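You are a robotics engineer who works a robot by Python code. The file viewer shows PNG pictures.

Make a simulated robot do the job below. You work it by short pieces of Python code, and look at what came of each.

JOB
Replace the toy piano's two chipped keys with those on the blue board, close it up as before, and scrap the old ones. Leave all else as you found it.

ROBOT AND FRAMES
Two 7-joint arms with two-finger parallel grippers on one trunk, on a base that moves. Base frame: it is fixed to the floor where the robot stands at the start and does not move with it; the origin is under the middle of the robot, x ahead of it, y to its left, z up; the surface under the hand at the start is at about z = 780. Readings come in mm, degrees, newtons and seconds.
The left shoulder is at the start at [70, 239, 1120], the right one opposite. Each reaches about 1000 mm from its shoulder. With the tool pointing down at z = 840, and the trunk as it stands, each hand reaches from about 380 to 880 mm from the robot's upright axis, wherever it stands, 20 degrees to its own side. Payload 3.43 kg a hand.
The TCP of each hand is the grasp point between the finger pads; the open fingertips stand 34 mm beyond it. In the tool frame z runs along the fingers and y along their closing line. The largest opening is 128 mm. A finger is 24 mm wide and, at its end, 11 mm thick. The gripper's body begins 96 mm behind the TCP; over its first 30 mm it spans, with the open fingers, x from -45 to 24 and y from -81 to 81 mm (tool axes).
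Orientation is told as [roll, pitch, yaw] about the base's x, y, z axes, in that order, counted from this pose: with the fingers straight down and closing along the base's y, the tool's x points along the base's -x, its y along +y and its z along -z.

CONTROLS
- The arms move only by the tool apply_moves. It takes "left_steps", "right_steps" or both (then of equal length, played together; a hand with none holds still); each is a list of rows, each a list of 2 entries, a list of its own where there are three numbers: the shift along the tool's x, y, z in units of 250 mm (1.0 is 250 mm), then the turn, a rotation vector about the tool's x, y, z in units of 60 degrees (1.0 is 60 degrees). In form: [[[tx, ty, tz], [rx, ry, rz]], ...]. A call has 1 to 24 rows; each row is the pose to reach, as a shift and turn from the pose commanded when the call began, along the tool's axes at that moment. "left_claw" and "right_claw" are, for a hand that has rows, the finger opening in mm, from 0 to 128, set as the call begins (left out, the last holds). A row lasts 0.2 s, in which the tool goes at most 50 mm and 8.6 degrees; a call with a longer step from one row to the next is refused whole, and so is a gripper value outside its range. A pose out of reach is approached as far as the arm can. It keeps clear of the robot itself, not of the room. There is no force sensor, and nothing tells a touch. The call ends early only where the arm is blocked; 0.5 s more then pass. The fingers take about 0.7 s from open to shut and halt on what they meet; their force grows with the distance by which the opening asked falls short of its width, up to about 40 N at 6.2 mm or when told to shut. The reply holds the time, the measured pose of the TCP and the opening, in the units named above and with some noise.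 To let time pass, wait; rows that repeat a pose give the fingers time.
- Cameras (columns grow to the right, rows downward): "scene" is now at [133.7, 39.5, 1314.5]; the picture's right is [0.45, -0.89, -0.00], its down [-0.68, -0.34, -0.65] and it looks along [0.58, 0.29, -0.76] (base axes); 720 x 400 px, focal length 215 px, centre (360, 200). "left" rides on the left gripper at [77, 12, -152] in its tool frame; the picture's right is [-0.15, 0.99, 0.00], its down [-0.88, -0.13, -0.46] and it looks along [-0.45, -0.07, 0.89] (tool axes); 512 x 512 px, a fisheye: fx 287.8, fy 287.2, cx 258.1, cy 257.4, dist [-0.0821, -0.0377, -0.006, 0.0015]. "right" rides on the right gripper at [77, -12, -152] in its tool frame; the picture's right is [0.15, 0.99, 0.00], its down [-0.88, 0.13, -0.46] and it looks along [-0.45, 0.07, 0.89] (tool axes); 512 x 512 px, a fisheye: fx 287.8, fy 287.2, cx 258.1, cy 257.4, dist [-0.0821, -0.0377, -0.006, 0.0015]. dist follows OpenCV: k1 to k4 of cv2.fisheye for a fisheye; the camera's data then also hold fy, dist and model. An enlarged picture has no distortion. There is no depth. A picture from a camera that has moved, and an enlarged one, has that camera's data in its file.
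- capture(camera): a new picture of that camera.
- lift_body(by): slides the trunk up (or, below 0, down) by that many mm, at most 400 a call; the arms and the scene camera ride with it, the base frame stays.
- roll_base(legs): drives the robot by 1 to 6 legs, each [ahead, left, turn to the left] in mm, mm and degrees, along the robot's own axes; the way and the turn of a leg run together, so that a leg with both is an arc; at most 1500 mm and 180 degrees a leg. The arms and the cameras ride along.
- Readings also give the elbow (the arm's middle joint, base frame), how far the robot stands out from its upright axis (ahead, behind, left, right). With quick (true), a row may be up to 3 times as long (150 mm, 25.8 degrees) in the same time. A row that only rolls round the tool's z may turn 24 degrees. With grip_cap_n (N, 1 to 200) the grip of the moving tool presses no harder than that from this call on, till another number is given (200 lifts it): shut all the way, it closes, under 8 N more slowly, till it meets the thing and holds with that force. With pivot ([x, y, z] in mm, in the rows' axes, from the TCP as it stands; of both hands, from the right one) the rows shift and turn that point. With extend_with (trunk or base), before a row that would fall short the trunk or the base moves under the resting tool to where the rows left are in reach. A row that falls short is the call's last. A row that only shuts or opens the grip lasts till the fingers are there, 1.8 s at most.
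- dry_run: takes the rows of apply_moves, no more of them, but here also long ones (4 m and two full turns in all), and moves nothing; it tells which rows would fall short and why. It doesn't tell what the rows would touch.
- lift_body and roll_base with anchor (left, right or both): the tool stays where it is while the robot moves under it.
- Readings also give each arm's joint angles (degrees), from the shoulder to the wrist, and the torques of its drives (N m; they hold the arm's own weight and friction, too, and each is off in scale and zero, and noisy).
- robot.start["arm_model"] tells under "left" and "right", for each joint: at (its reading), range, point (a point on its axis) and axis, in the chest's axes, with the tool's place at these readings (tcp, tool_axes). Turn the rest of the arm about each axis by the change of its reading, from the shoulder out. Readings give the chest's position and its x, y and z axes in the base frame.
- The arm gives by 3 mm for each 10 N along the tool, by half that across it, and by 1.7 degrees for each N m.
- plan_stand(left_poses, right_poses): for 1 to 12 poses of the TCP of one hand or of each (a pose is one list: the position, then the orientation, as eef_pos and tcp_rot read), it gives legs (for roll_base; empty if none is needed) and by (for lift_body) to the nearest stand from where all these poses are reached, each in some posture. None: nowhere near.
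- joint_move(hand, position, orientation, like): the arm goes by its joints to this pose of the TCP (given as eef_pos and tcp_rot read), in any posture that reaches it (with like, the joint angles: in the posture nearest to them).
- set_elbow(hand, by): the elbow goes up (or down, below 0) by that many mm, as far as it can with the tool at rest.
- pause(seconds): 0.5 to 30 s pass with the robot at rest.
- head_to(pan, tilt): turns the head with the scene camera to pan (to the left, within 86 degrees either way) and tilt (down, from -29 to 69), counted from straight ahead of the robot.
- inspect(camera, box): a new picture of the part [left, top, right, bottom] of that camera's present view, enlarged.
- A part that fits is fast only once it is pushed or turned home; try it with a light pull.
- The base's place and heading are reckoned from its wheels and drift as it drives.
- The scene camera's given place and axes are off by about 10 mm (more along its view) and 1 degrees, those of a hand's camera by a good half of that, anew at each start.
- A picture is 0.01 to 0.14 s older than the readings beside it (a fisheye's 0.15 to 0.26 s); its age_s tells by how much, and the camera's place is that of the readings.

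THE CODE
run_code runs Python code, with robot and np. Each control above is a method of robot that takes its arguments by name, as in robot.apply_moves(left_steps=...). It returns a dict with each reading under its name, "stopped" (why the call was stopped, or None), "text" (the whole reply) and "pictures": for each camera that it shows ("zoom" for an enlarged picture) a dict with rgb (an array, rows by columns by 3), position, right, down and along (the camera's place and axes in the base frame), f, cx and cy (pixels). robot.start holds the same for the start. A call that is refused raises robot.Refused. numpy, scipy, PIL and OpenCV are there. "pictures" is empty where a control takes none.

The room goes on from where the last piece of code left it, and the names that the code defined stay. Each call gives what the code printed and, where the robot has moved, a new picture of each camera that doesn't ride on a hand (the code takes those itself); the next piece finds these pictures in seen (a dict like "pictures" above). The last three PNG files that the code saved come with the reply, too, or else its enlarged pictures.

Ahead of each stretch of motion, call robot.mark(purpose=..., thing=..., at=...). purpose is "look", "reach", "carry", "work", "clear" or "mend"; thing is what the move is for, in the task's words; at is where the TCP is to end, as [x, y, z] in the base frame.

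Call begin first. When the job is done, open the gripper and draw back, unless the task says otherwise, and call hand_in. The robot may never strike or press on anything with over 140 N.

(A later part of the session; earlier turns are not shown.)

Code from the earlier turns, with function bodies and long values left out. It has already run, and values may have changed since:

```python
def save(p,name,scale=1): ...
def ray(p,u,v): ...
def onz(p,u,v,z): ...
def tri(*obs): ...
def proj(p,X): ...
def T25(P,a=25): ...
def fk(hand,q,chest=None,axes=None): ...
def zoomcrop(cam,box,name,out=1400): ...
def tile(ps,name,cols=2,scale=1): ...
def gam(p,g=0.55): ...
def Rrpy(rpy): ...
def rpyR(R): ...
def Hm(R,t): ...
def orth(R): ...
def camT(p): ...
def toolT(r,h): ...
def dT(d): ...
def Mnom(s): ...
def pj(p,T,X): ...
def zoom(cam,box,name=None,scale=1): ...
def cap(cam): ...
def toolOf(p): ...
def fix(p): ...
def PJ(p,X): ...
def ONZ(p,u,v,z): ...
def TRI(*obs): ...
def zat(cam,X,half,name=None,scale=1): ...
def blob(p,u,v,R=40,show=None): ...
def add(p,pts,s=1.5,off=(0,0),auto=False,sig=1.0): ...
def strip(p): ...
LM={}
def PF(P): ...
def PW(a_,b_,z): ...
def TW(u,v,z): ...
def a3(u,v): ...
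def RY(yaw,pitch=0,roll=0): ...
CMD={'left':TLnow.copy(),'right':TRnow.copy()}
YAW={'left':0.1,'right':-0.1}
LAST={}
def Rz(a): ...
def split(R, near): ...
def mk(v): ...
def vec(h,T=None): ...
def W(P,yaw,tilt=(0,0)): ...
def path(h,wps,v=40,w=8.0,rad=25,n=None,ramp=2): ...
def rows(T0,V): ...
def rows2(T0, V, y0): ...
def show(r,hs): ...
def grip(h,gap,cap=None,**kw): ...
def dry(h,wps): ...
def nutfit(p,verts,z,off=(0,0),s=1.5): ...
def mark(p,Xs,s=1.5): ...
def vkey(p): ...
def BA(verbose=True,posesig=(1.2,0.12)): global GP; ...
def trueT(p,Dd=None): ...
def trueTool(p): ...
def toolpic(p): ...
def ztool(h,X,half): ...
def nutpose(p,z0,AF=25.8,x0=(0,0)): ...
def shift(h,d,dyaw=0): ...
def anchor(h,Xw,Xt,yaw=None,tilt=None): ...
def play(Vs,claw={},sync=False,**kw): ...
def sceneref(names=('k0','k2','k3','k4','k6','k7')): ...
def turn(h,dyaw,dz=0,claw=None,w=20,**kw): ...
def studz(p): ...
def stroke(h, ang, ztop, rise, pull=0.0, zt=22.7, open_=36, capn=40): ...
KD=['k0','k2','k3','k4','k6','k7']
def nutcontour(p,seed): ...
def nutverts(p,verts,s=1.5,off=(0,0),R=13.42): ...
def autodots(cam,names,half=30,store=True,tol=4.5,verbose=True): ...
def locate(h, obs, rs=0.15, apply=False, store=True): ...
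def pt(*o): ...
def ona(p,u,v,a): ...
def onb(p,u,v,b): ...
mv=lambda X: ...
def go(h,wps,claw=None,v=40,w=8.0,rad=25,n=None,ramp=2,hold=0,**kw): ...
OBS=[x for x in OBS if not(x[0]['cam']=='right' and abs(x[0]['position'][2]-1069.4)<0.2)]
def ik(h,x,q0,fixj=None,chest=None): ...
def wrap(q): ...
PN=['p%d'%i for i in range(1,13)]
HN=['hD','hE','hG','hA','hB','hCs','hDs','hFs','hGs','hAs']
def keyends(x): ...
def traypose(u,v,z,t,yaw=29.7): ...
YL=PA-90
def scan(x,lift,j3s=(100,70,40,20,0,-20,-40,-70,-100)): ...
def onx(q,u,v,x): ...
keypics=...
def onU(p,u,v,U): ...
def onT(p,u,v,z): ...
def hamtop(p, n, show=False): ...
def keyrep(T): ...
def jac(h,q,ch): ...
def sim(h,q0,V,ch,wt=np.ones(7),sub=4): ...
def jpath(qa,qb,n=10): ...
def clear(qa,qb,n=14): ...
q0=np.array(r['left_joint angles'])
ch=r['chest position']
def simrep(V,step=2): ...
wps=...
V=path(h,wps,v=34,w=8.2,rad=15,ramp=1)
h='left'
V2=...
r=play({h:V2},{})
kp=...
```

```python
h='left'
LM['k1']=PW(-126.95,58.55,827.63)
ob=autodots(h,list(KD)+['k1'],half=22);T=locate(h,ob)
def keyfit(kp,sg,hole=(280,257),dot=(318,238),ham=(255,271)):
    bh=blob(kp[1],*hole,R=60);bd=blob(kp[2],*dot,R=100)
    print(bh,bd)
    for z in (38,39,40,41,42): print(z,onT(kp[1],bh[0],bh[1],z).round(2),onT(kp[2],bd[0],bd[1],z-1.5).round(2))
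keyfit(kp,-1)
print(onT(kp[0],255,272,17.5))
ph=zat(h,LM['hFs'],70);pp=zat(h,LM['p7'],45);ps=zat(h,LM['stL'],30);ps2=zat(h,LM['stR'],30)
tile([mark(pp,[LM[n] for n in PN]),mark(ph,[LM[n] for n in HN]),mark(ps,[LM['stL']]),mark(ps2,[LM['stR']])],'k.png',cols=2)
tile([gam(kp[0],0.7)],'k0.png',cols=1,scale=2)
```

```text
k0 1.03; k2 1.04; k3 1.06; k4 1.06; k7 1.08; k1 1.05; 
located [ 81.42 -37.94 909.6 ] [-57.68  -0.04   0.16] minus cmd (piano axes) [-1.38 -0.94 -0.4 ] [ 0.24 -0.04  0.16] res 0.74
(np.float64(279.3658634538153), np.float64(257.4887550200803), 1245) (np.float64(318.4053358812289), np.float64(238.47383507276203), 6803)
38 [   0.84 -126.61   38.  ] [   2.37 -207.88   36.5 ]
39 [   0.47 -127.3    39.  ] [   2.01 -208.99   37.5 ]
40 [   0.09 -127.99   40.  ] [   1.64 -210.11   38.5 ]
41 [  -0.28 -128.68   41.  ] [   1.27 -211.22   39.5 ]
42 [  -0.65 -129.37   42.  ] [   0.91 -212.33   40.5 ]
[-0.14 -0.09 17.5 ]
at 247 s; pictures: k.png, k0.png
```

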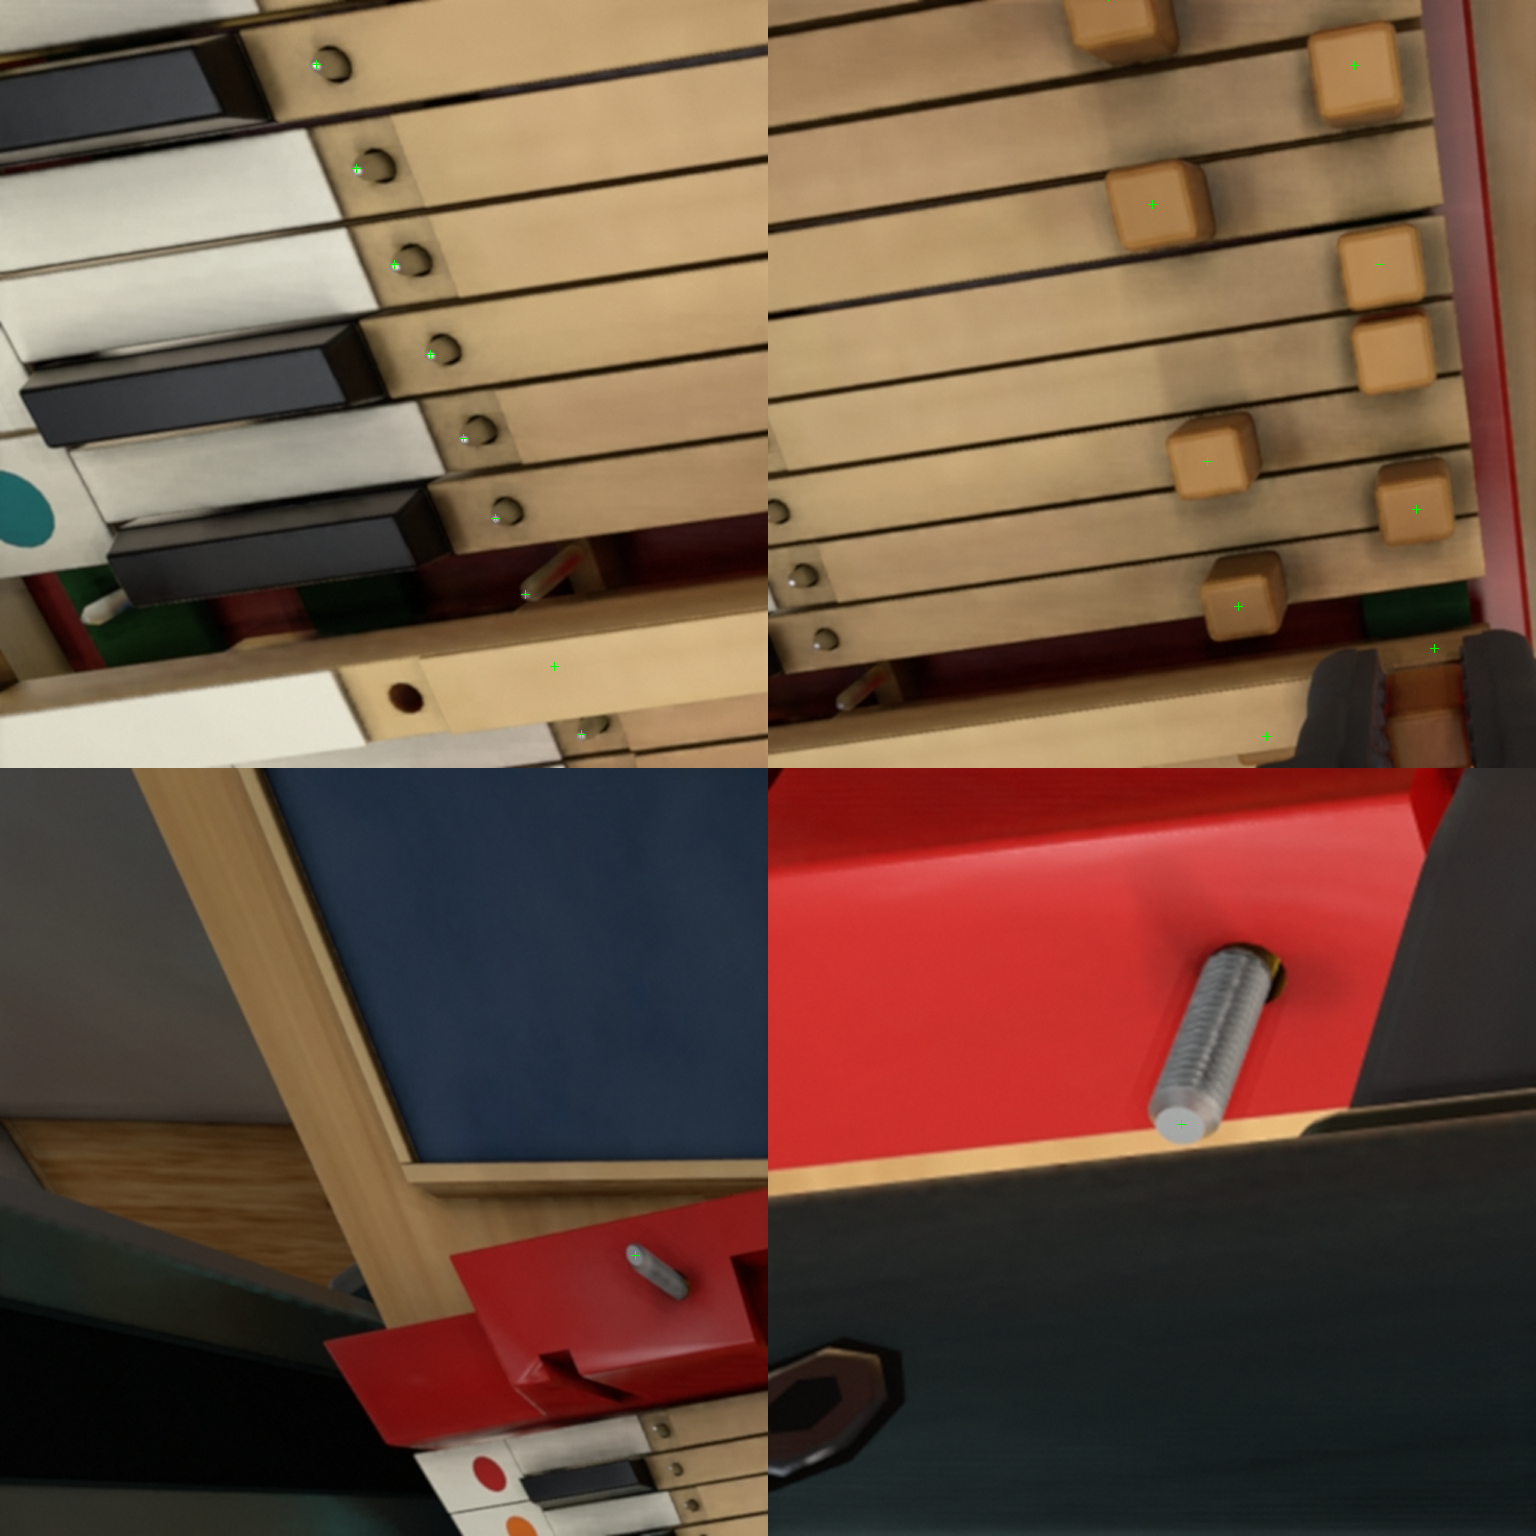

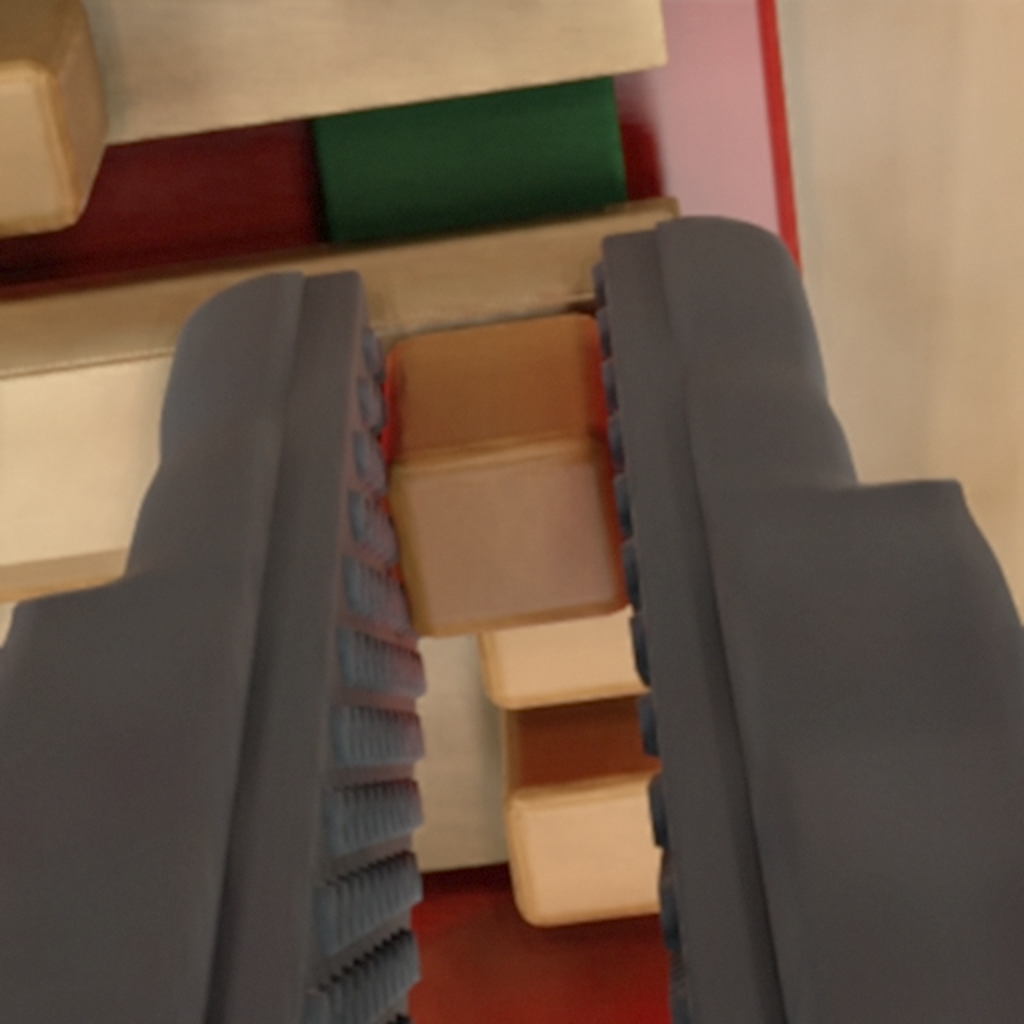

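```python
h='left'
KH={'hole':np.array([0.1,-127.95,39.9]),'dot':np.array([1.65,-210.0,38.4]),'ham':np.array([-0.1,0,17.4])}
ob=[o for o in ob if o[3]!='k1']
OBS[:]=[o for o in OBS if o[3]!='k1']
man={'hDs':(1153,206),'hE':(1380,266),'hFs':(1207,463),'hG':(1414,510),'hGs':(1238,606)}
ob2=[(strip(ph),(u-768)/1.5,v/1.5,n,1.0) for n,(u,v) in man.items()]+[(strip(ps),634/1.5,(1254-768)/1.5,'stL',1.0),(strip(ps2),(1180-768)/1.5,(1125-768)/1.5,'stR',1.0)]
T=locate(h,ob+ob2);keyrep(T)
CMD[h]=T.copy()
r=go(h,[W(PW(82.9,-37.0,905.5),YL)],v=6,w=2,hold=2)
ob=autodots(h,list(KD),half=22);T=locate(h,ob);keyrep(T)
pp=zat(h,LM['p7'],45);ph=zat(h,LM['hFs'],70)
tile([mark(pp,[LM[n] for n in PN]),mark(ph,[LM[n] for n in HN])],'k.png',cols=2)
```

```text
located [ 81.59 -37.89 909.08] [-57.68  -0.14   0.27] minus cmd (piano axes) [-1.21 -0.89 -0.92] [ 0.24 -0.14  0.27] res 0.38
   hole [-46.56 -38.31 869.85]
   dot [-128.61  -37.1   871.78]
   ham [ 81.5  -37.98 891.68]
left rows 4 err [0.96 0.19 1.7  0.12 0.   0.  ]
left pos [645.5 152.7 907.2] PF [ 83.82 -37.35] yaw -57.8 tilt [0. 0.] gap 12.7 
   j [39.8, 16.2, -45.4, 74.5, 37.5, -95.0, -21.9] elb [355.0, 335.1, 1139.2] 
   tq [23.43, 2.01, 10.0, 3.41, -0.19, -0.09, -0.39]
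t 248.1 chest [7.2, -0.7, 1448.7] stopped None
k0 1.03; k2 1.05; k3 1.06; k4 1.06; k7 1.08; 
located [ 82.84 -36.9  907.54] [-57.7   -0.02   0.18] minus cmd (piano axes) [-0.06  0.1   2.04] [ 0.22 -0.02  0.18] res 0.08
   hole [-45.22 -37.23 868.  ]
   dot [-127.28  -36.    869.74]
   ham [ 82.79 -36.97 890.14]
at 248 s; pictures: scene, k.png
```

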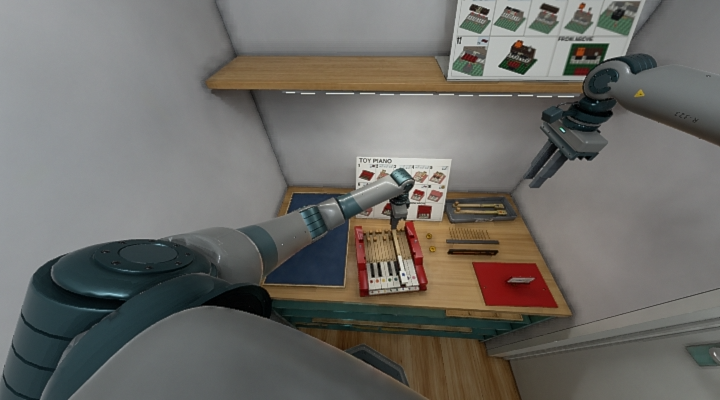

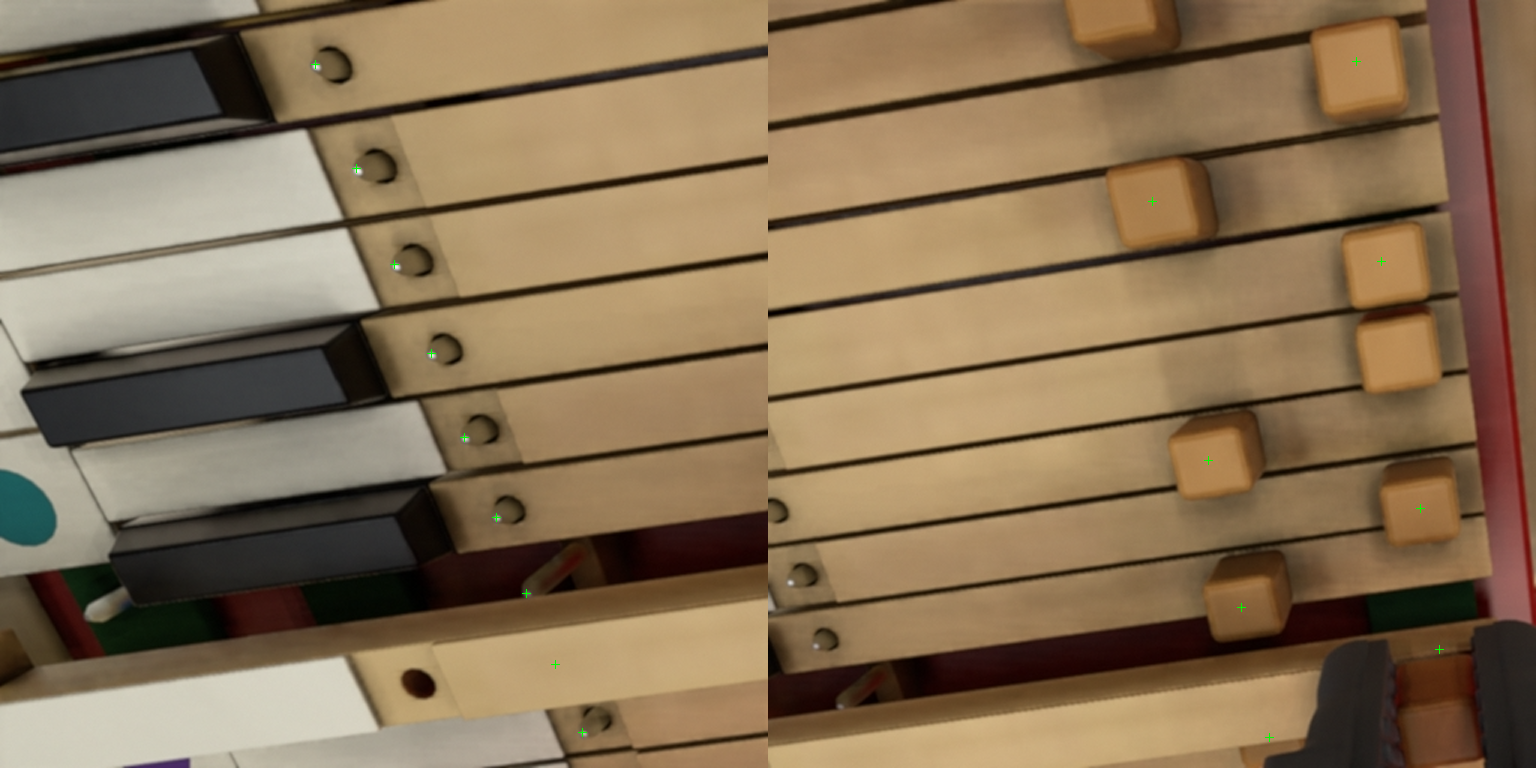

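```python
h='left'
r=go(h,[W(PW(83.0,-36.8,889.5),YL-0.2)],v=8,w=2,hold=2)
ob=autodots(h,list(KD),half=22);T=locate(h,ob);keyrep(T)
kp=keypics(h,-1);keyfit(kp,-1)
tile([mark(zat(h,LM['p8'],45),[LM[n] for n in PN]),mark(zat(h,LM['hFs'],70),[LM[n] for n in HN]),mark(ztool(h,[0,-190,38],35),[]),mark(ztool(h,[0,-30,38],50),[])],'k.png',cols=2)
```

```text
left rows 6 err [ 0.98  2.97  1.9  -0.18  0.21 -0.34]
left pos [645.5 155.7 891.4] PF [ 85.41 -34.81] yaw -58.3 tilt [ 0.21 -0.34] gap 12.7 
   j [39.2, 15.9, -46.0, 72.7, 36.6, -92.7, -22.8] elb [351.5, 333.5, 1139.0] 
   tq [23.9, 1.42, 9.06, 3.54, -0.24, 0.02, -0.46]
t 249.5 chest [7.1, -0.7, 1448.7] stopped None
k0 0.99; k2 1.06; k3 1.07; k4 1.08; k6 1.08; k7 1.09; 
located [ 82.94 -35.75 891.33] [-58.13   0.2   -0.28] minus cmd (piano axes) [-0.06  1.05  1.83] [-0.02  0.2  -0.28] res 0.12
   hole [-44.77 -35.16 850.67]
   dot [-126.82  -33.3   851.68]
   ham [ 83.04 -35.85 873.93]
(np.float64(279.15577689243025), np.float64(257.08964143426294), 1255) (np.float64(318.4721039494935), np.float64(237.81742769050066), 6811)
38 [   0.89 -126.61   38.  ] [   2.46 -207.81   36.5 ]
39 [   0.52 -127.3    39.  ] [   2.1  -208.93   37.5 ]
40 [   0.15 -127.99   40.  ] [   1.73 -210.04   38.5 ]
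41 [  -0.23 -128.68   41.  ] [   1.37 -211.15   39.5 ]
42 [  -0.6  -129.37   42.  ] [   1.   -212.26   40.5 ]
at 250 s; pictures: scene, k.png
```

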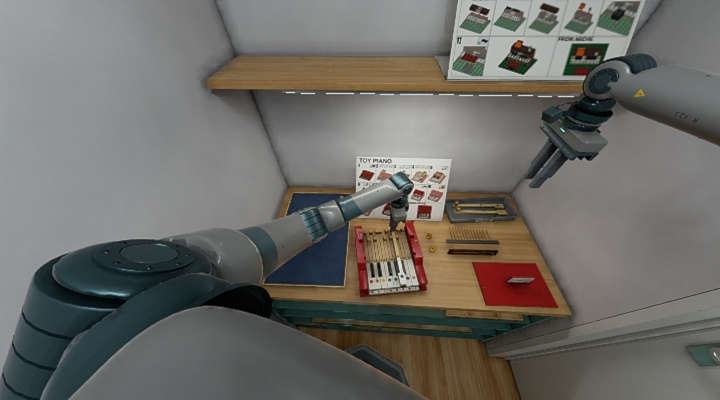

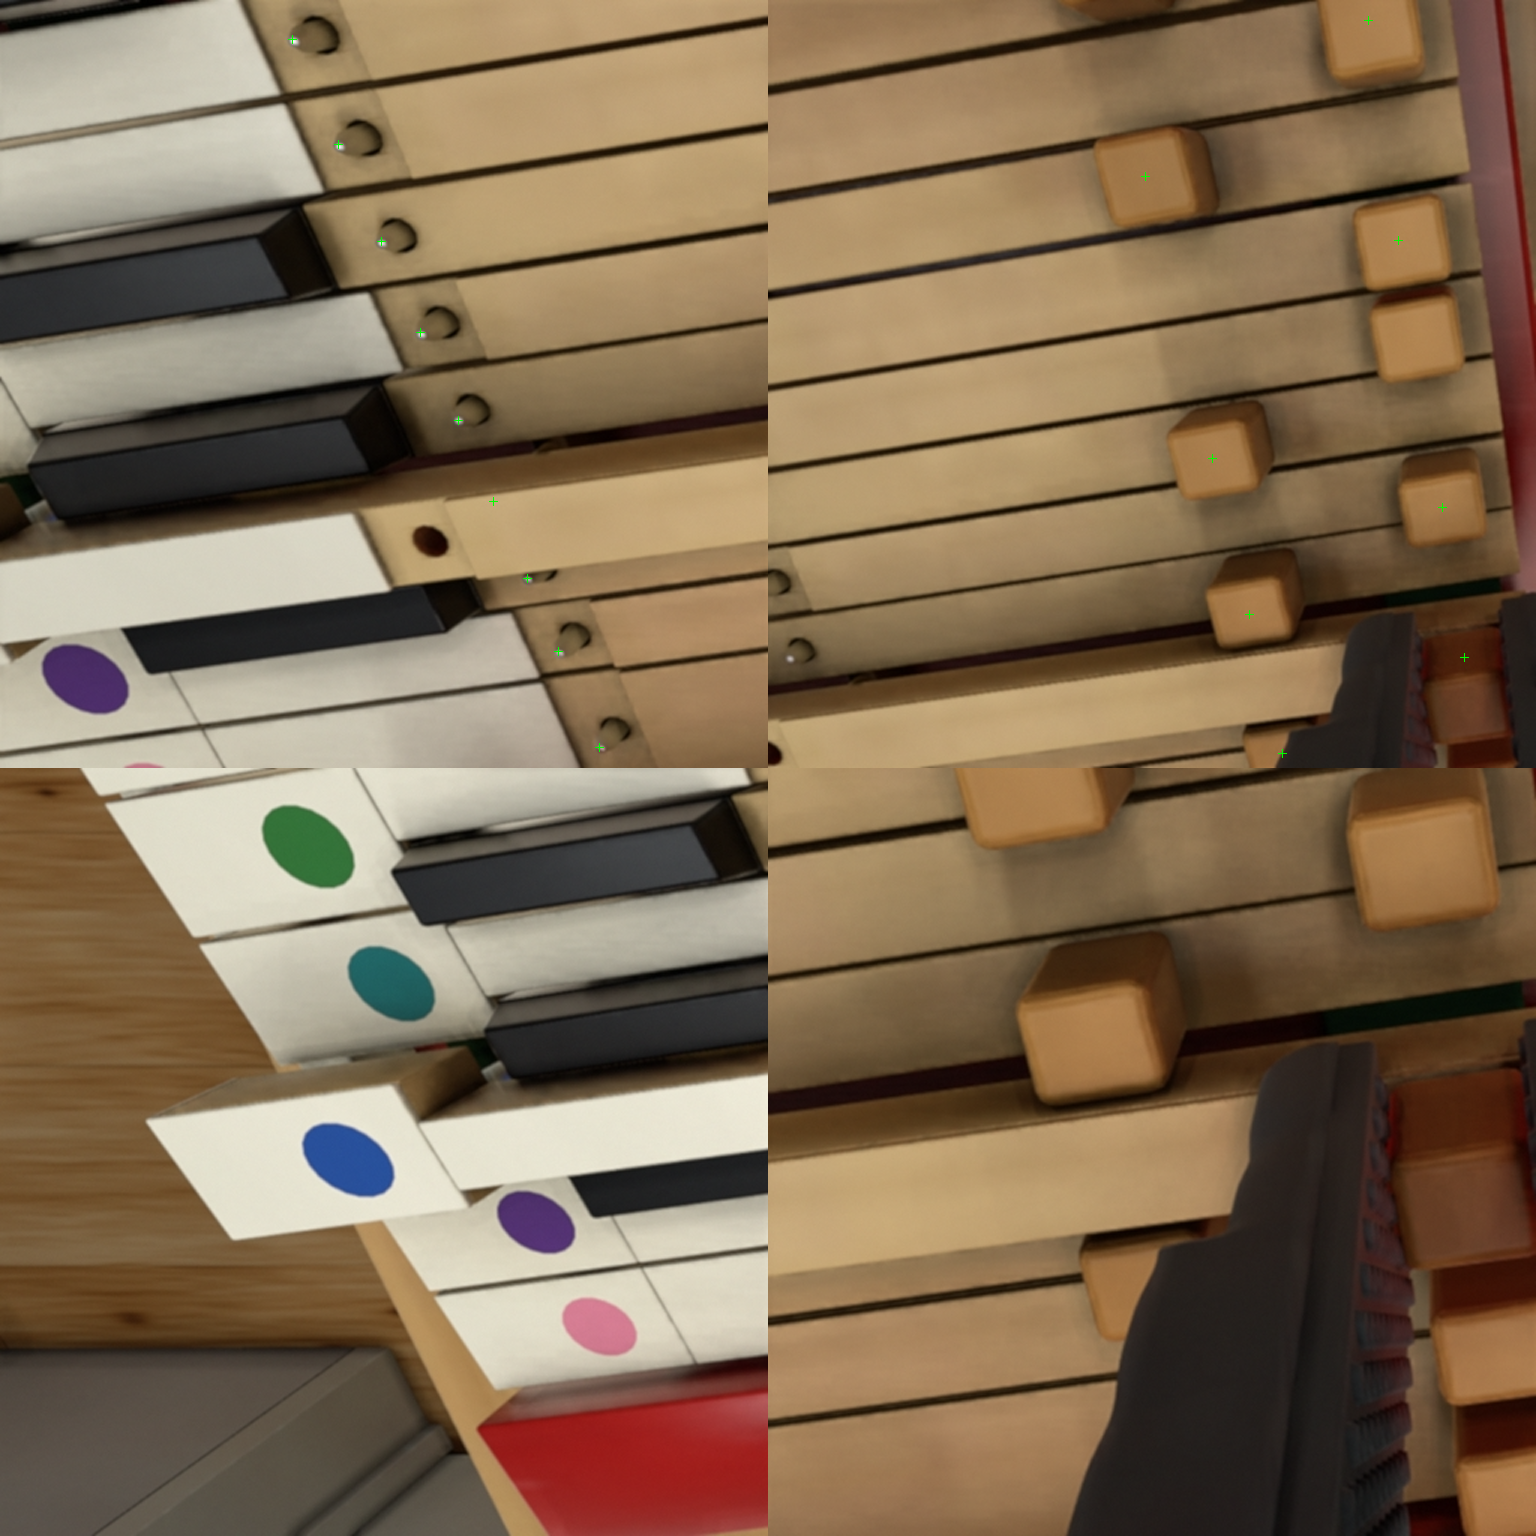

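```python
h='left'
r=go(h,[W(PW(82.9,-38.2,888.5),YL-0.1)],v=2,w=1,hold=2)
ob=autodots(h,list(KD),half=22);T=locate(h,ob);keyrep(T)
kp=keypics(h,-1);bh=blob(kp[1],280,257,R=60);bd=blob(kp[2],318,238,R=100);print(bh,bd)
```

```text
left rows 5 err [ 0.72  1.71  1.7  -0.28  0.3  -0.29]
left pos [645.9 153.2 890.2] PF [ 84.42 -37.14] yaw -58.3 tilt [ 0.3  -0.29] gap 12.7 
   j [39.3, 15.6, -46.1, 72.3, 36.5, -92.4, -22.9] elb [351.5, 331.7, 1139.9] 
   tq [24.16, 1.41, 9.59, 3.64, -0.24, 0.03, -0.43]
t 250.6 chest [7.1, -0.7, 1448.7] stopped None
k0 0.95; k2 1.04; k3 1.05; k4 1.05; k6 1.07; k7 1.07; 
located [ 82.55 -37.7  889.82] [-58.18   0.21  -0.26] minus cmd (piano axes) [-0.35  0.5   1.32] [-0.16  0.21 -0.26] res 0.15
   hole [-45.17 -36.98 849.17]
   dot [-127.22  -35.05  850.19]
   ham [ 82.65 -37.79 872.42]
(np.float64(279.48214285714283), np.float64(256.6972049689441), 1288) (np.float64(318.5467784642542), np.float64(237.60223595175052), 6798)
at 251 s; pictures: scene, 1334_zoom.png, 1336_zoom.png, 1338_zoom.png
```

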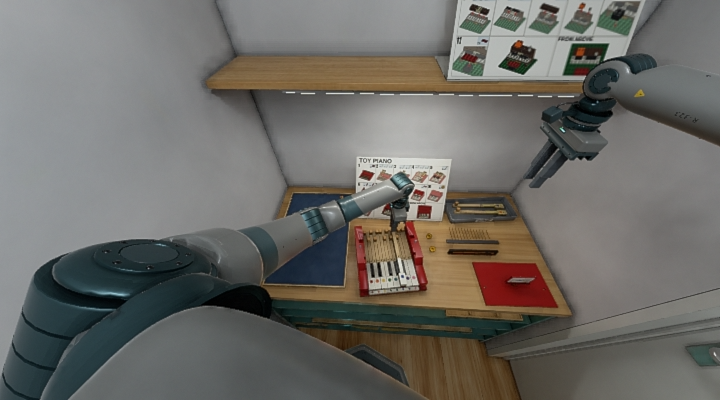

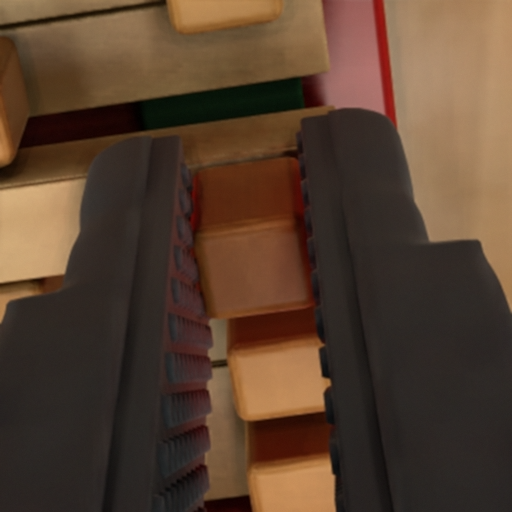

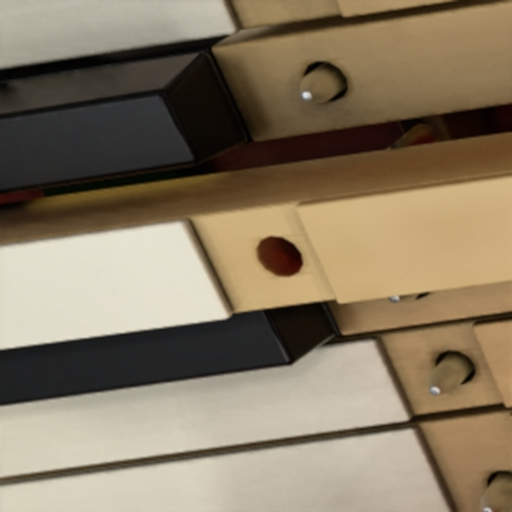

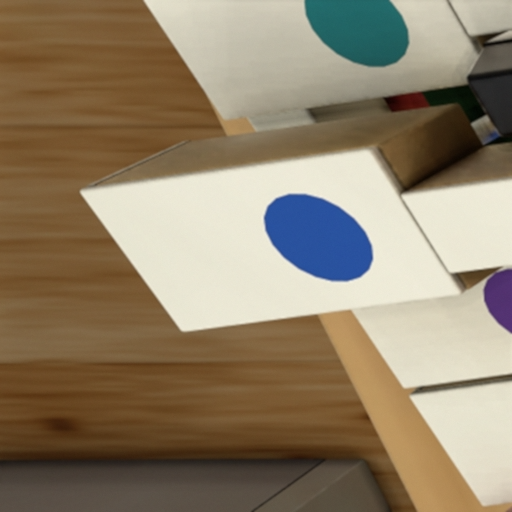

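```python
h='left'
r=go(h,[W(PW(83.0,-37.5,884.2),YL+0.35,(-0.1,0.15))],v=2,w=1,hold=2)
ob=autodots(h,list(KD),half=22);T=locate(h,ob);keyrep(T)
kp=keypics(h,-1);bh=blob(kp[1],280,257,R=60);bd=blob(kp[2],318,238,R=100);print(bh,bd)
tile(kp,'k.png',cols=3)
```

```text
left rows 6 err [ 0.61  1.06  2.2  -0.33  0.13 -0.01]
left pos [645.5 153.2 886.4] PF [ 84.08 -36.93] yaw -57.9 tilt [0.03 0.14] gap 12.7 
   j [39.2, 15.4, -46.0, 71.3, 36.6, -92.0, -23.0] elb [349.9, 326.9, 1139.3] 
   tq [23.49, 1.53, 9.7, 3.77, -0.19, 0.05, -0.49]
t 251.9 chest [7.1, -0.7, 1448.7] stopped None
k0 0.98; k2 1.04; k3 1.05; k4 1.06; k6 1.04; k7 1.08; 
located [ 82.43 -37.75 885.59] [-57.74   0.1    0.17] minus cmd (piano axes) [-0.57 -0.25  1.39] [-0.17  0.2   0.02] res 0.08
   hole [-45.58 -37.92 845.9 ]
   dot [-127.63  -36.63  847.54]
   ham [ 82.41 -37.8  868.19]
(np.float64(279.3106603023071), np.float64(256.67024661893396), 1257) (np.float64(318.622832794593), np.float64(237.33485160152804), 6806)
at 252 s; pictures: scene, k.png
```

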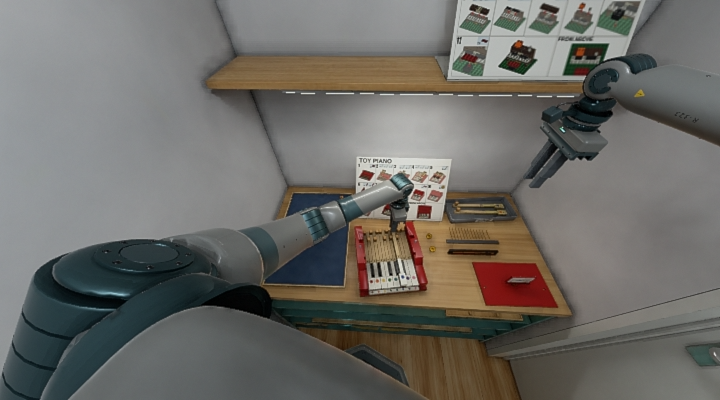

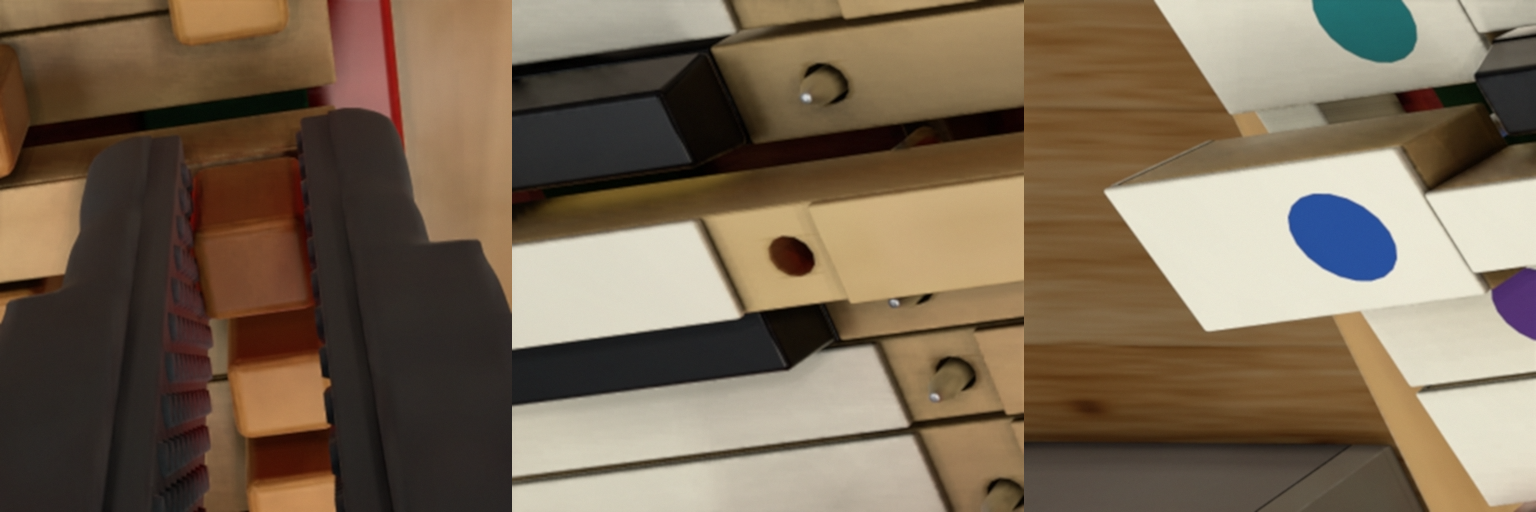

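```python
h='left'
r=go(h,[W(PW(83.4,-36.5,882.5),YL+0.3,(-0.1,0.15))],v=2,w=1,hold=2)
ob=autodots(h,list(KD),half=22);T=locate(h,ob);keyrep(T)
kp=keypics(h,-1);bh=blob(kp[1],280,257,R=60);bd=blob(kp[2],318,238,R=100);print(bh,bd)
tile(kp,'k.png',cols=3)
```

```text
left rows 5 err [-0.5   0.9   2.3  -0.28  0.13 -0.01]
left pos [644.2 154.1 884.8] PF [ 83.46 -35.47] yaw -57.9 tilt [0.03 0.14] gap 12.7 
   j [39.2, 15.4, -46.0, 71.1, 36.6, -91.8, -23.1] elb [354.0, 330.8, 1138.1] 
   tq [23.19, 2.94, 9.41, 4.26, -0.2, -0.09, -0.47]
t 253.0 chest [7.1, -0.7, 1448.7] stopped None
k0 0.98; k2 1.05; k3 1.06; k4 1.06; k6 1.07; k7 1.08; 
located [ 83.7  -36.41 884.21] [-57.69   0.1    0.17] minus cmd (piano axes) [0.3  0.09 1.71] [-0.07  0.2   0.02] res 0.09
   hole [-44.31 -36.7  844.51]
   dot [-126.36  -35.48  846.14]
   ham [ 83.68 -36.46 866.81]
(np.float64(280.1957494407159), np.float64(256.0667412378822), 1341) (np.float64(318.583885209713), np.float64(237.09293598233995), 6795)
at 253 s; pictures: scene, k.png
```

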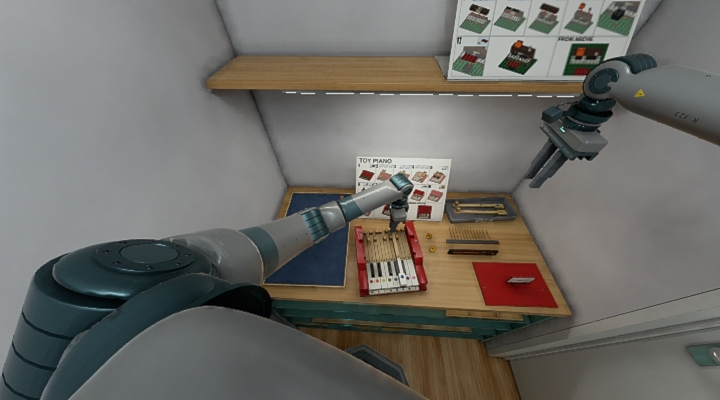

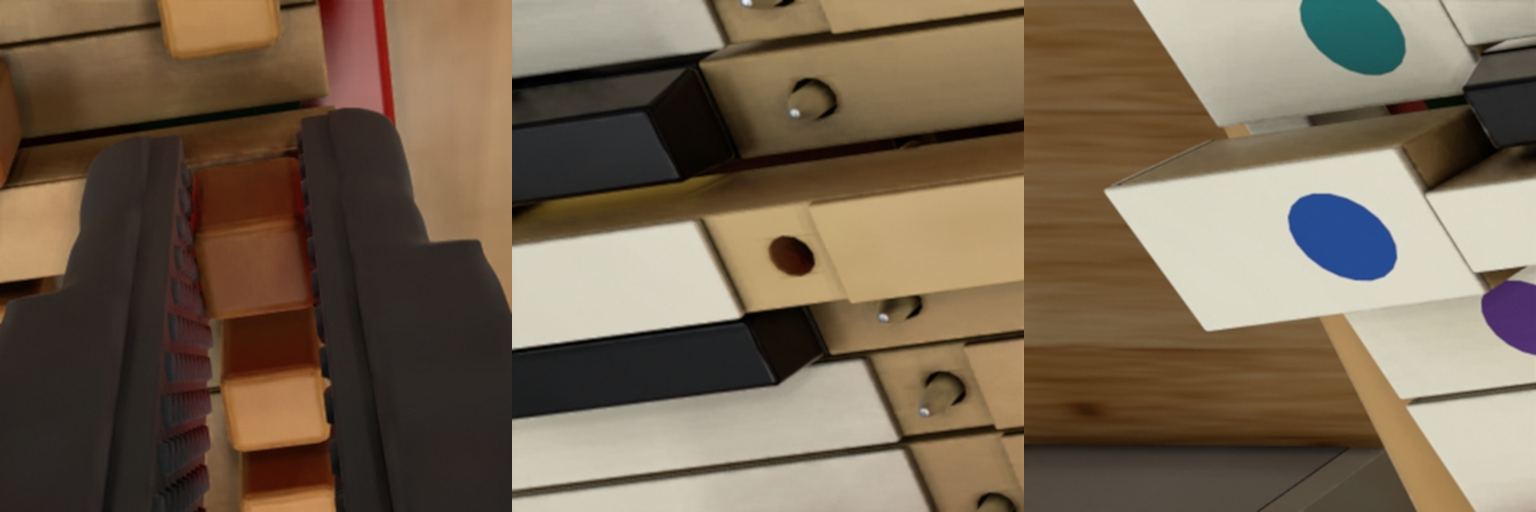

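```python
h='left'
r=go(h,[W(PW(82.9,-36.8,879),YL+0.3,(-0.1,0.15)),W(PW(82.9,-37.1,865.5),YL+0.3,(-0.1,0.15))],v=3.5,w=1,rad=2,hold=2)
ob=autodots(h,list(KD),half=22);T=locate(h,ob);keyrep(T)
kp=keypics(h,-1);bd=blob(kp[2],318,238,R=100);print(bd)
tile([mark(zat(h,LM['p8'],45),[LM[n] for n in PN]),mark(kp[1],[]),mark(ztool(h,[0,-190,38],35),[]),mark(ztool(h,[0,-20,38],50),[])],'k.png',cols=2)
```

```text
left rows 9 err [ 1.71  1.58  2.9  -0.28  0.13 -0.01]
left pos [646.3 154.  868.4] PF [ 85.19 -36.67] yaw -57.9 tilt [0.03 0.14] gap 12.7 
   j [38.7, 14.7, -46.3, 68.5, 36.0, -89.4, -23.9] elb [349.7, 326.5, 1136.0] 
   tq [23.34, 1.88, 9.14, 3.89, -0.24, 0.03, -0.42]
t 254.9 chest [7.1, -0.7, 1448.7] stopped None
rej k0 0.97; rej k2 1.02; rej k3 1.05; rej k4 1.05; rej k6 1.05; rej k7 1.07; 
Traceback (most recent call last):
  File "code115", line 4, in <module>
    ob=autodots(h,list(KD),half=22);T=locate(h,ob);keyrep(T)
                                      ~~~~~~^^^^^^
  File "code43", line 24, in locate
    T0=toolOf(obs[0][0]);M=MN[h]@dT(D[h])
              ~~~^^^
IndexError: list index out of range
at 255 s; pictures: scene, 1391_zoom.png, 1393_zoom.png, 1395_zoom.png
```

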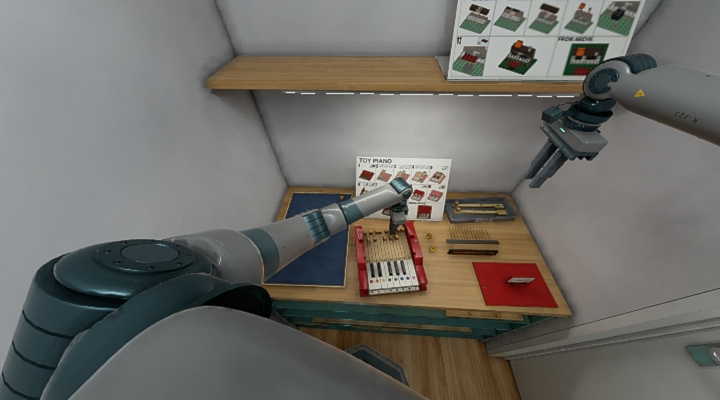

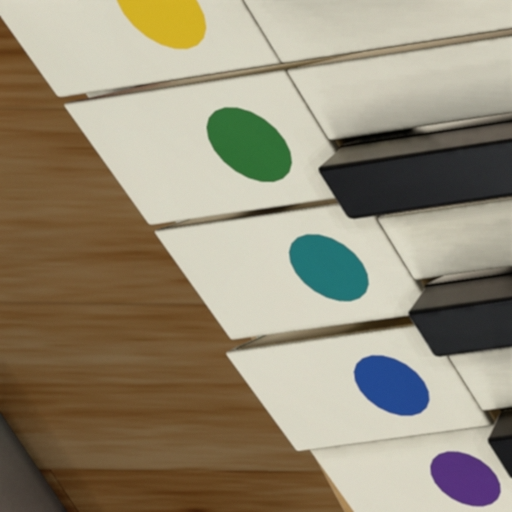

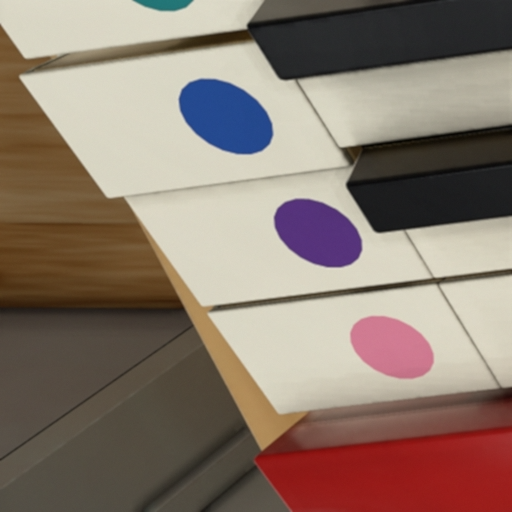

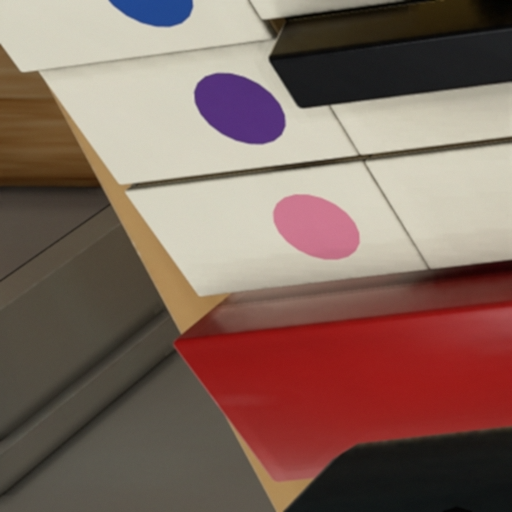

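```python
h='left'
ob=autodots(h,list(KD),half=22,tol=8);T=locate(h,ob);keyrep(T)
kp=keypics(h,-1);bd=blob(kp[2],318,238,R=100);print(bd)
tile([mark(zat(h,LM['p8'],45),[LM[n] for n in PN]),mark(kp[1],[]),mark(ztool(h,[0,-190,38],35),[]),mark(ztool(h,[0,-20,38],50),[])],'k.png',cols=2)
```

```text
k0 0.97; k2 1.02; k3 1.05; k4 1.05; k6 1.05; k7 1.07; 
located [ 82.32 -37.09 867.43] [-57.66   0.05   0.13] minus cmd (piano axes) [-0.58  0.01  1.93] [-0.04  0.15 -0.02] res 0.05
   hole [-45.68 -37.49 827.72]
   dot [-127.74  -36.31  829.34]
   ham [ 82.3  -37.16 850.03]
(np.float64(318.7016473010737), np.float64(236.64252095896455), 6799)
at 255 s; pictures: k.png
```

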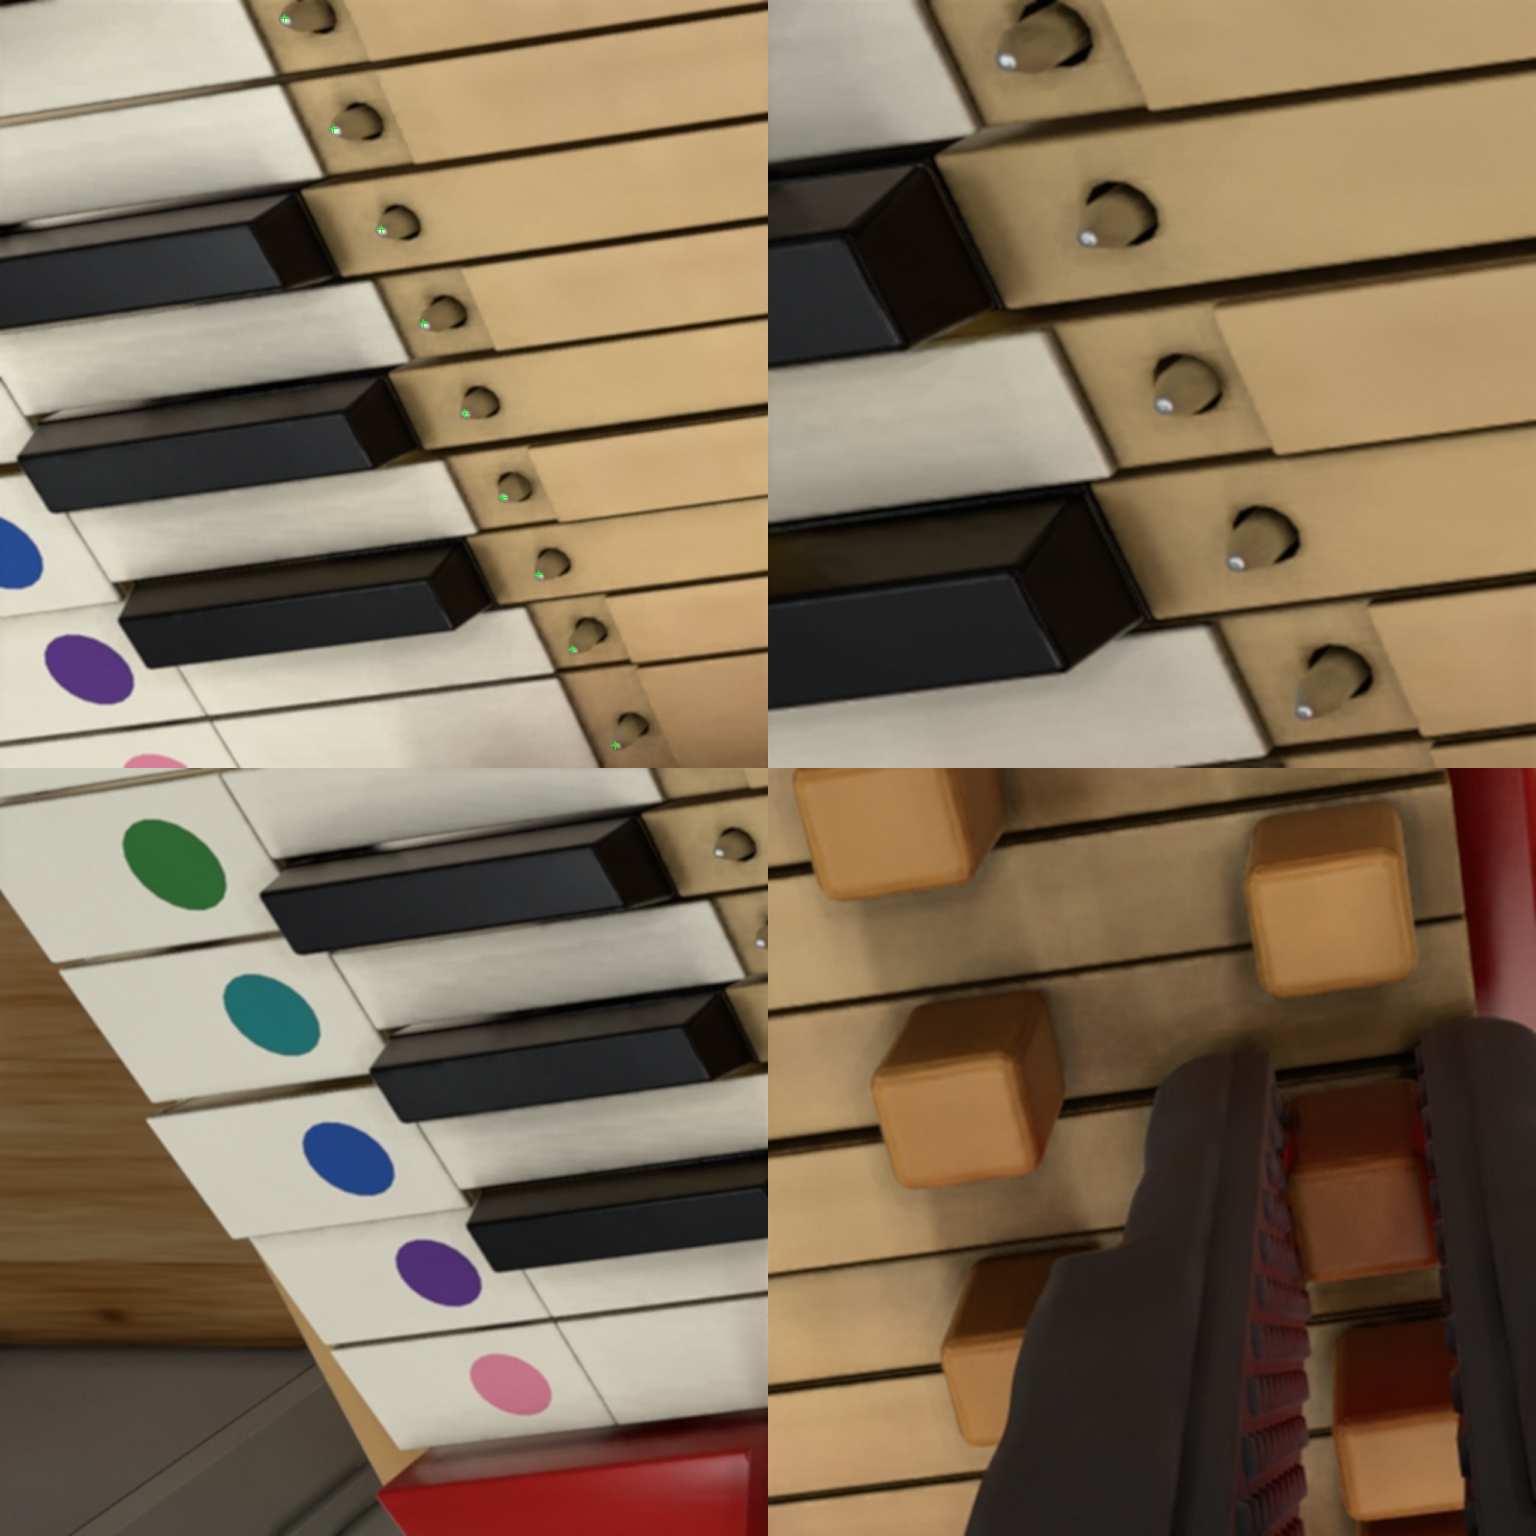

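```python
h='left'
r=go(h,[W(PW(83.3,-36.6,864.1),YL+0.25,(-0.1,0.15))],v=4,w=2,hold=1,quiet=True)
robot.mark(purpose='clear',thing='new blue-dot key, seated',at=[float(x) for x in PW(82.8,-37,935)])
r=grip(h,23,quiet=True)
print(r['left_finger_gap'])
r=go(h,[W(PW(83.0,-36.8,935),YL)],v=20,w=2,hold=2)
ob=autodots(h,list(KD),half=22,tol=8);T=locate(h,ob)
p=zat(h,PW(-90,-36,827.6),50);p2=zat(h,PW(70,-36,840),50)
tile([mark(p,[PW(-127,-35.4,827.6),LM['p9']]),mark(p2,[LM['hA']])],'k.png')
print(robot.start['text'])
```

```text
23.1
left rows 8 err [0.38 0.87 0.9  0.02 0.03 0.14]
left pos [644.9 153.6 935.9] PF [ 83.79 -36.27] yaw -57.9 tilt [0.03 0.14] gap 23.1 
   j [40.6, 16.9, -44.6, 78.4, 38.3, -98.9, -20.5] elb [358.1, 340.9, 1149.2] 
   tq [24.19, 2.74, 10.18, 3.79, -0.13, 0.06, -0.54]
t 258.3 chest [7.1, -0.7, 1448.7] stopped None
k0 1.06; k2 1.06; k3 1.08; k4 1.07; k6 1.08; k7 1.09; 
located [ 80.99 -35.93 934.55] [-57.74   0.12   0.1 ] minus cmd (piano axes) [-2.01  0.87 -0.45] [0.18 0.12 0.1 ] res 0.11
t: 0.0
left_eef_pos: [591.9, 451.9, 1071.3]
left_tcp_rot: [0.0, 0.2, 0.1]
left_finger_gap: 128.0
left_joint angles: [94.2, -14.3, 65.7, 90.2, -94.5, -115.3, -77.8]
left_joint torques: [26.54, 0.34, -11.72, -1.27, -0.22, -0.03, -0.49]
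left_elbow: [489.3, 165.4, 1167.9]
right_eef_pos: [517.5, -76.7, 1133.4]
right_tcp_rot: [0.0, 0.1, -0.1]
right_finger_gap: 128.0
right_joint angles: [121.3, 25.8, -92.2, 102.7, -60.1, 94.8, -102.2]
right_joint torques: [23.28, -1.85, 9.93, -5.82, 0.04, -0.33, -0.4]
right_elbow: [409.6, -396.4, 1325.3]
trunk travel left (down, up): [-600.0, 340.0]
robot x, y, heading: [0.8, 3.0, -0.1]
stands out: [639.0, 299.0, 533.0, 460.0]
chest position: [5.1, -0.2, 1118.9]
chest axes: [[1.0, 0.0, -0.0045], [0.0, 1.0, 0.0], [0.0045, 0.0, 1.0]]
head pan, tilt: [26.9, 49.5]
at 258 s; pictures: scene, k.png
```

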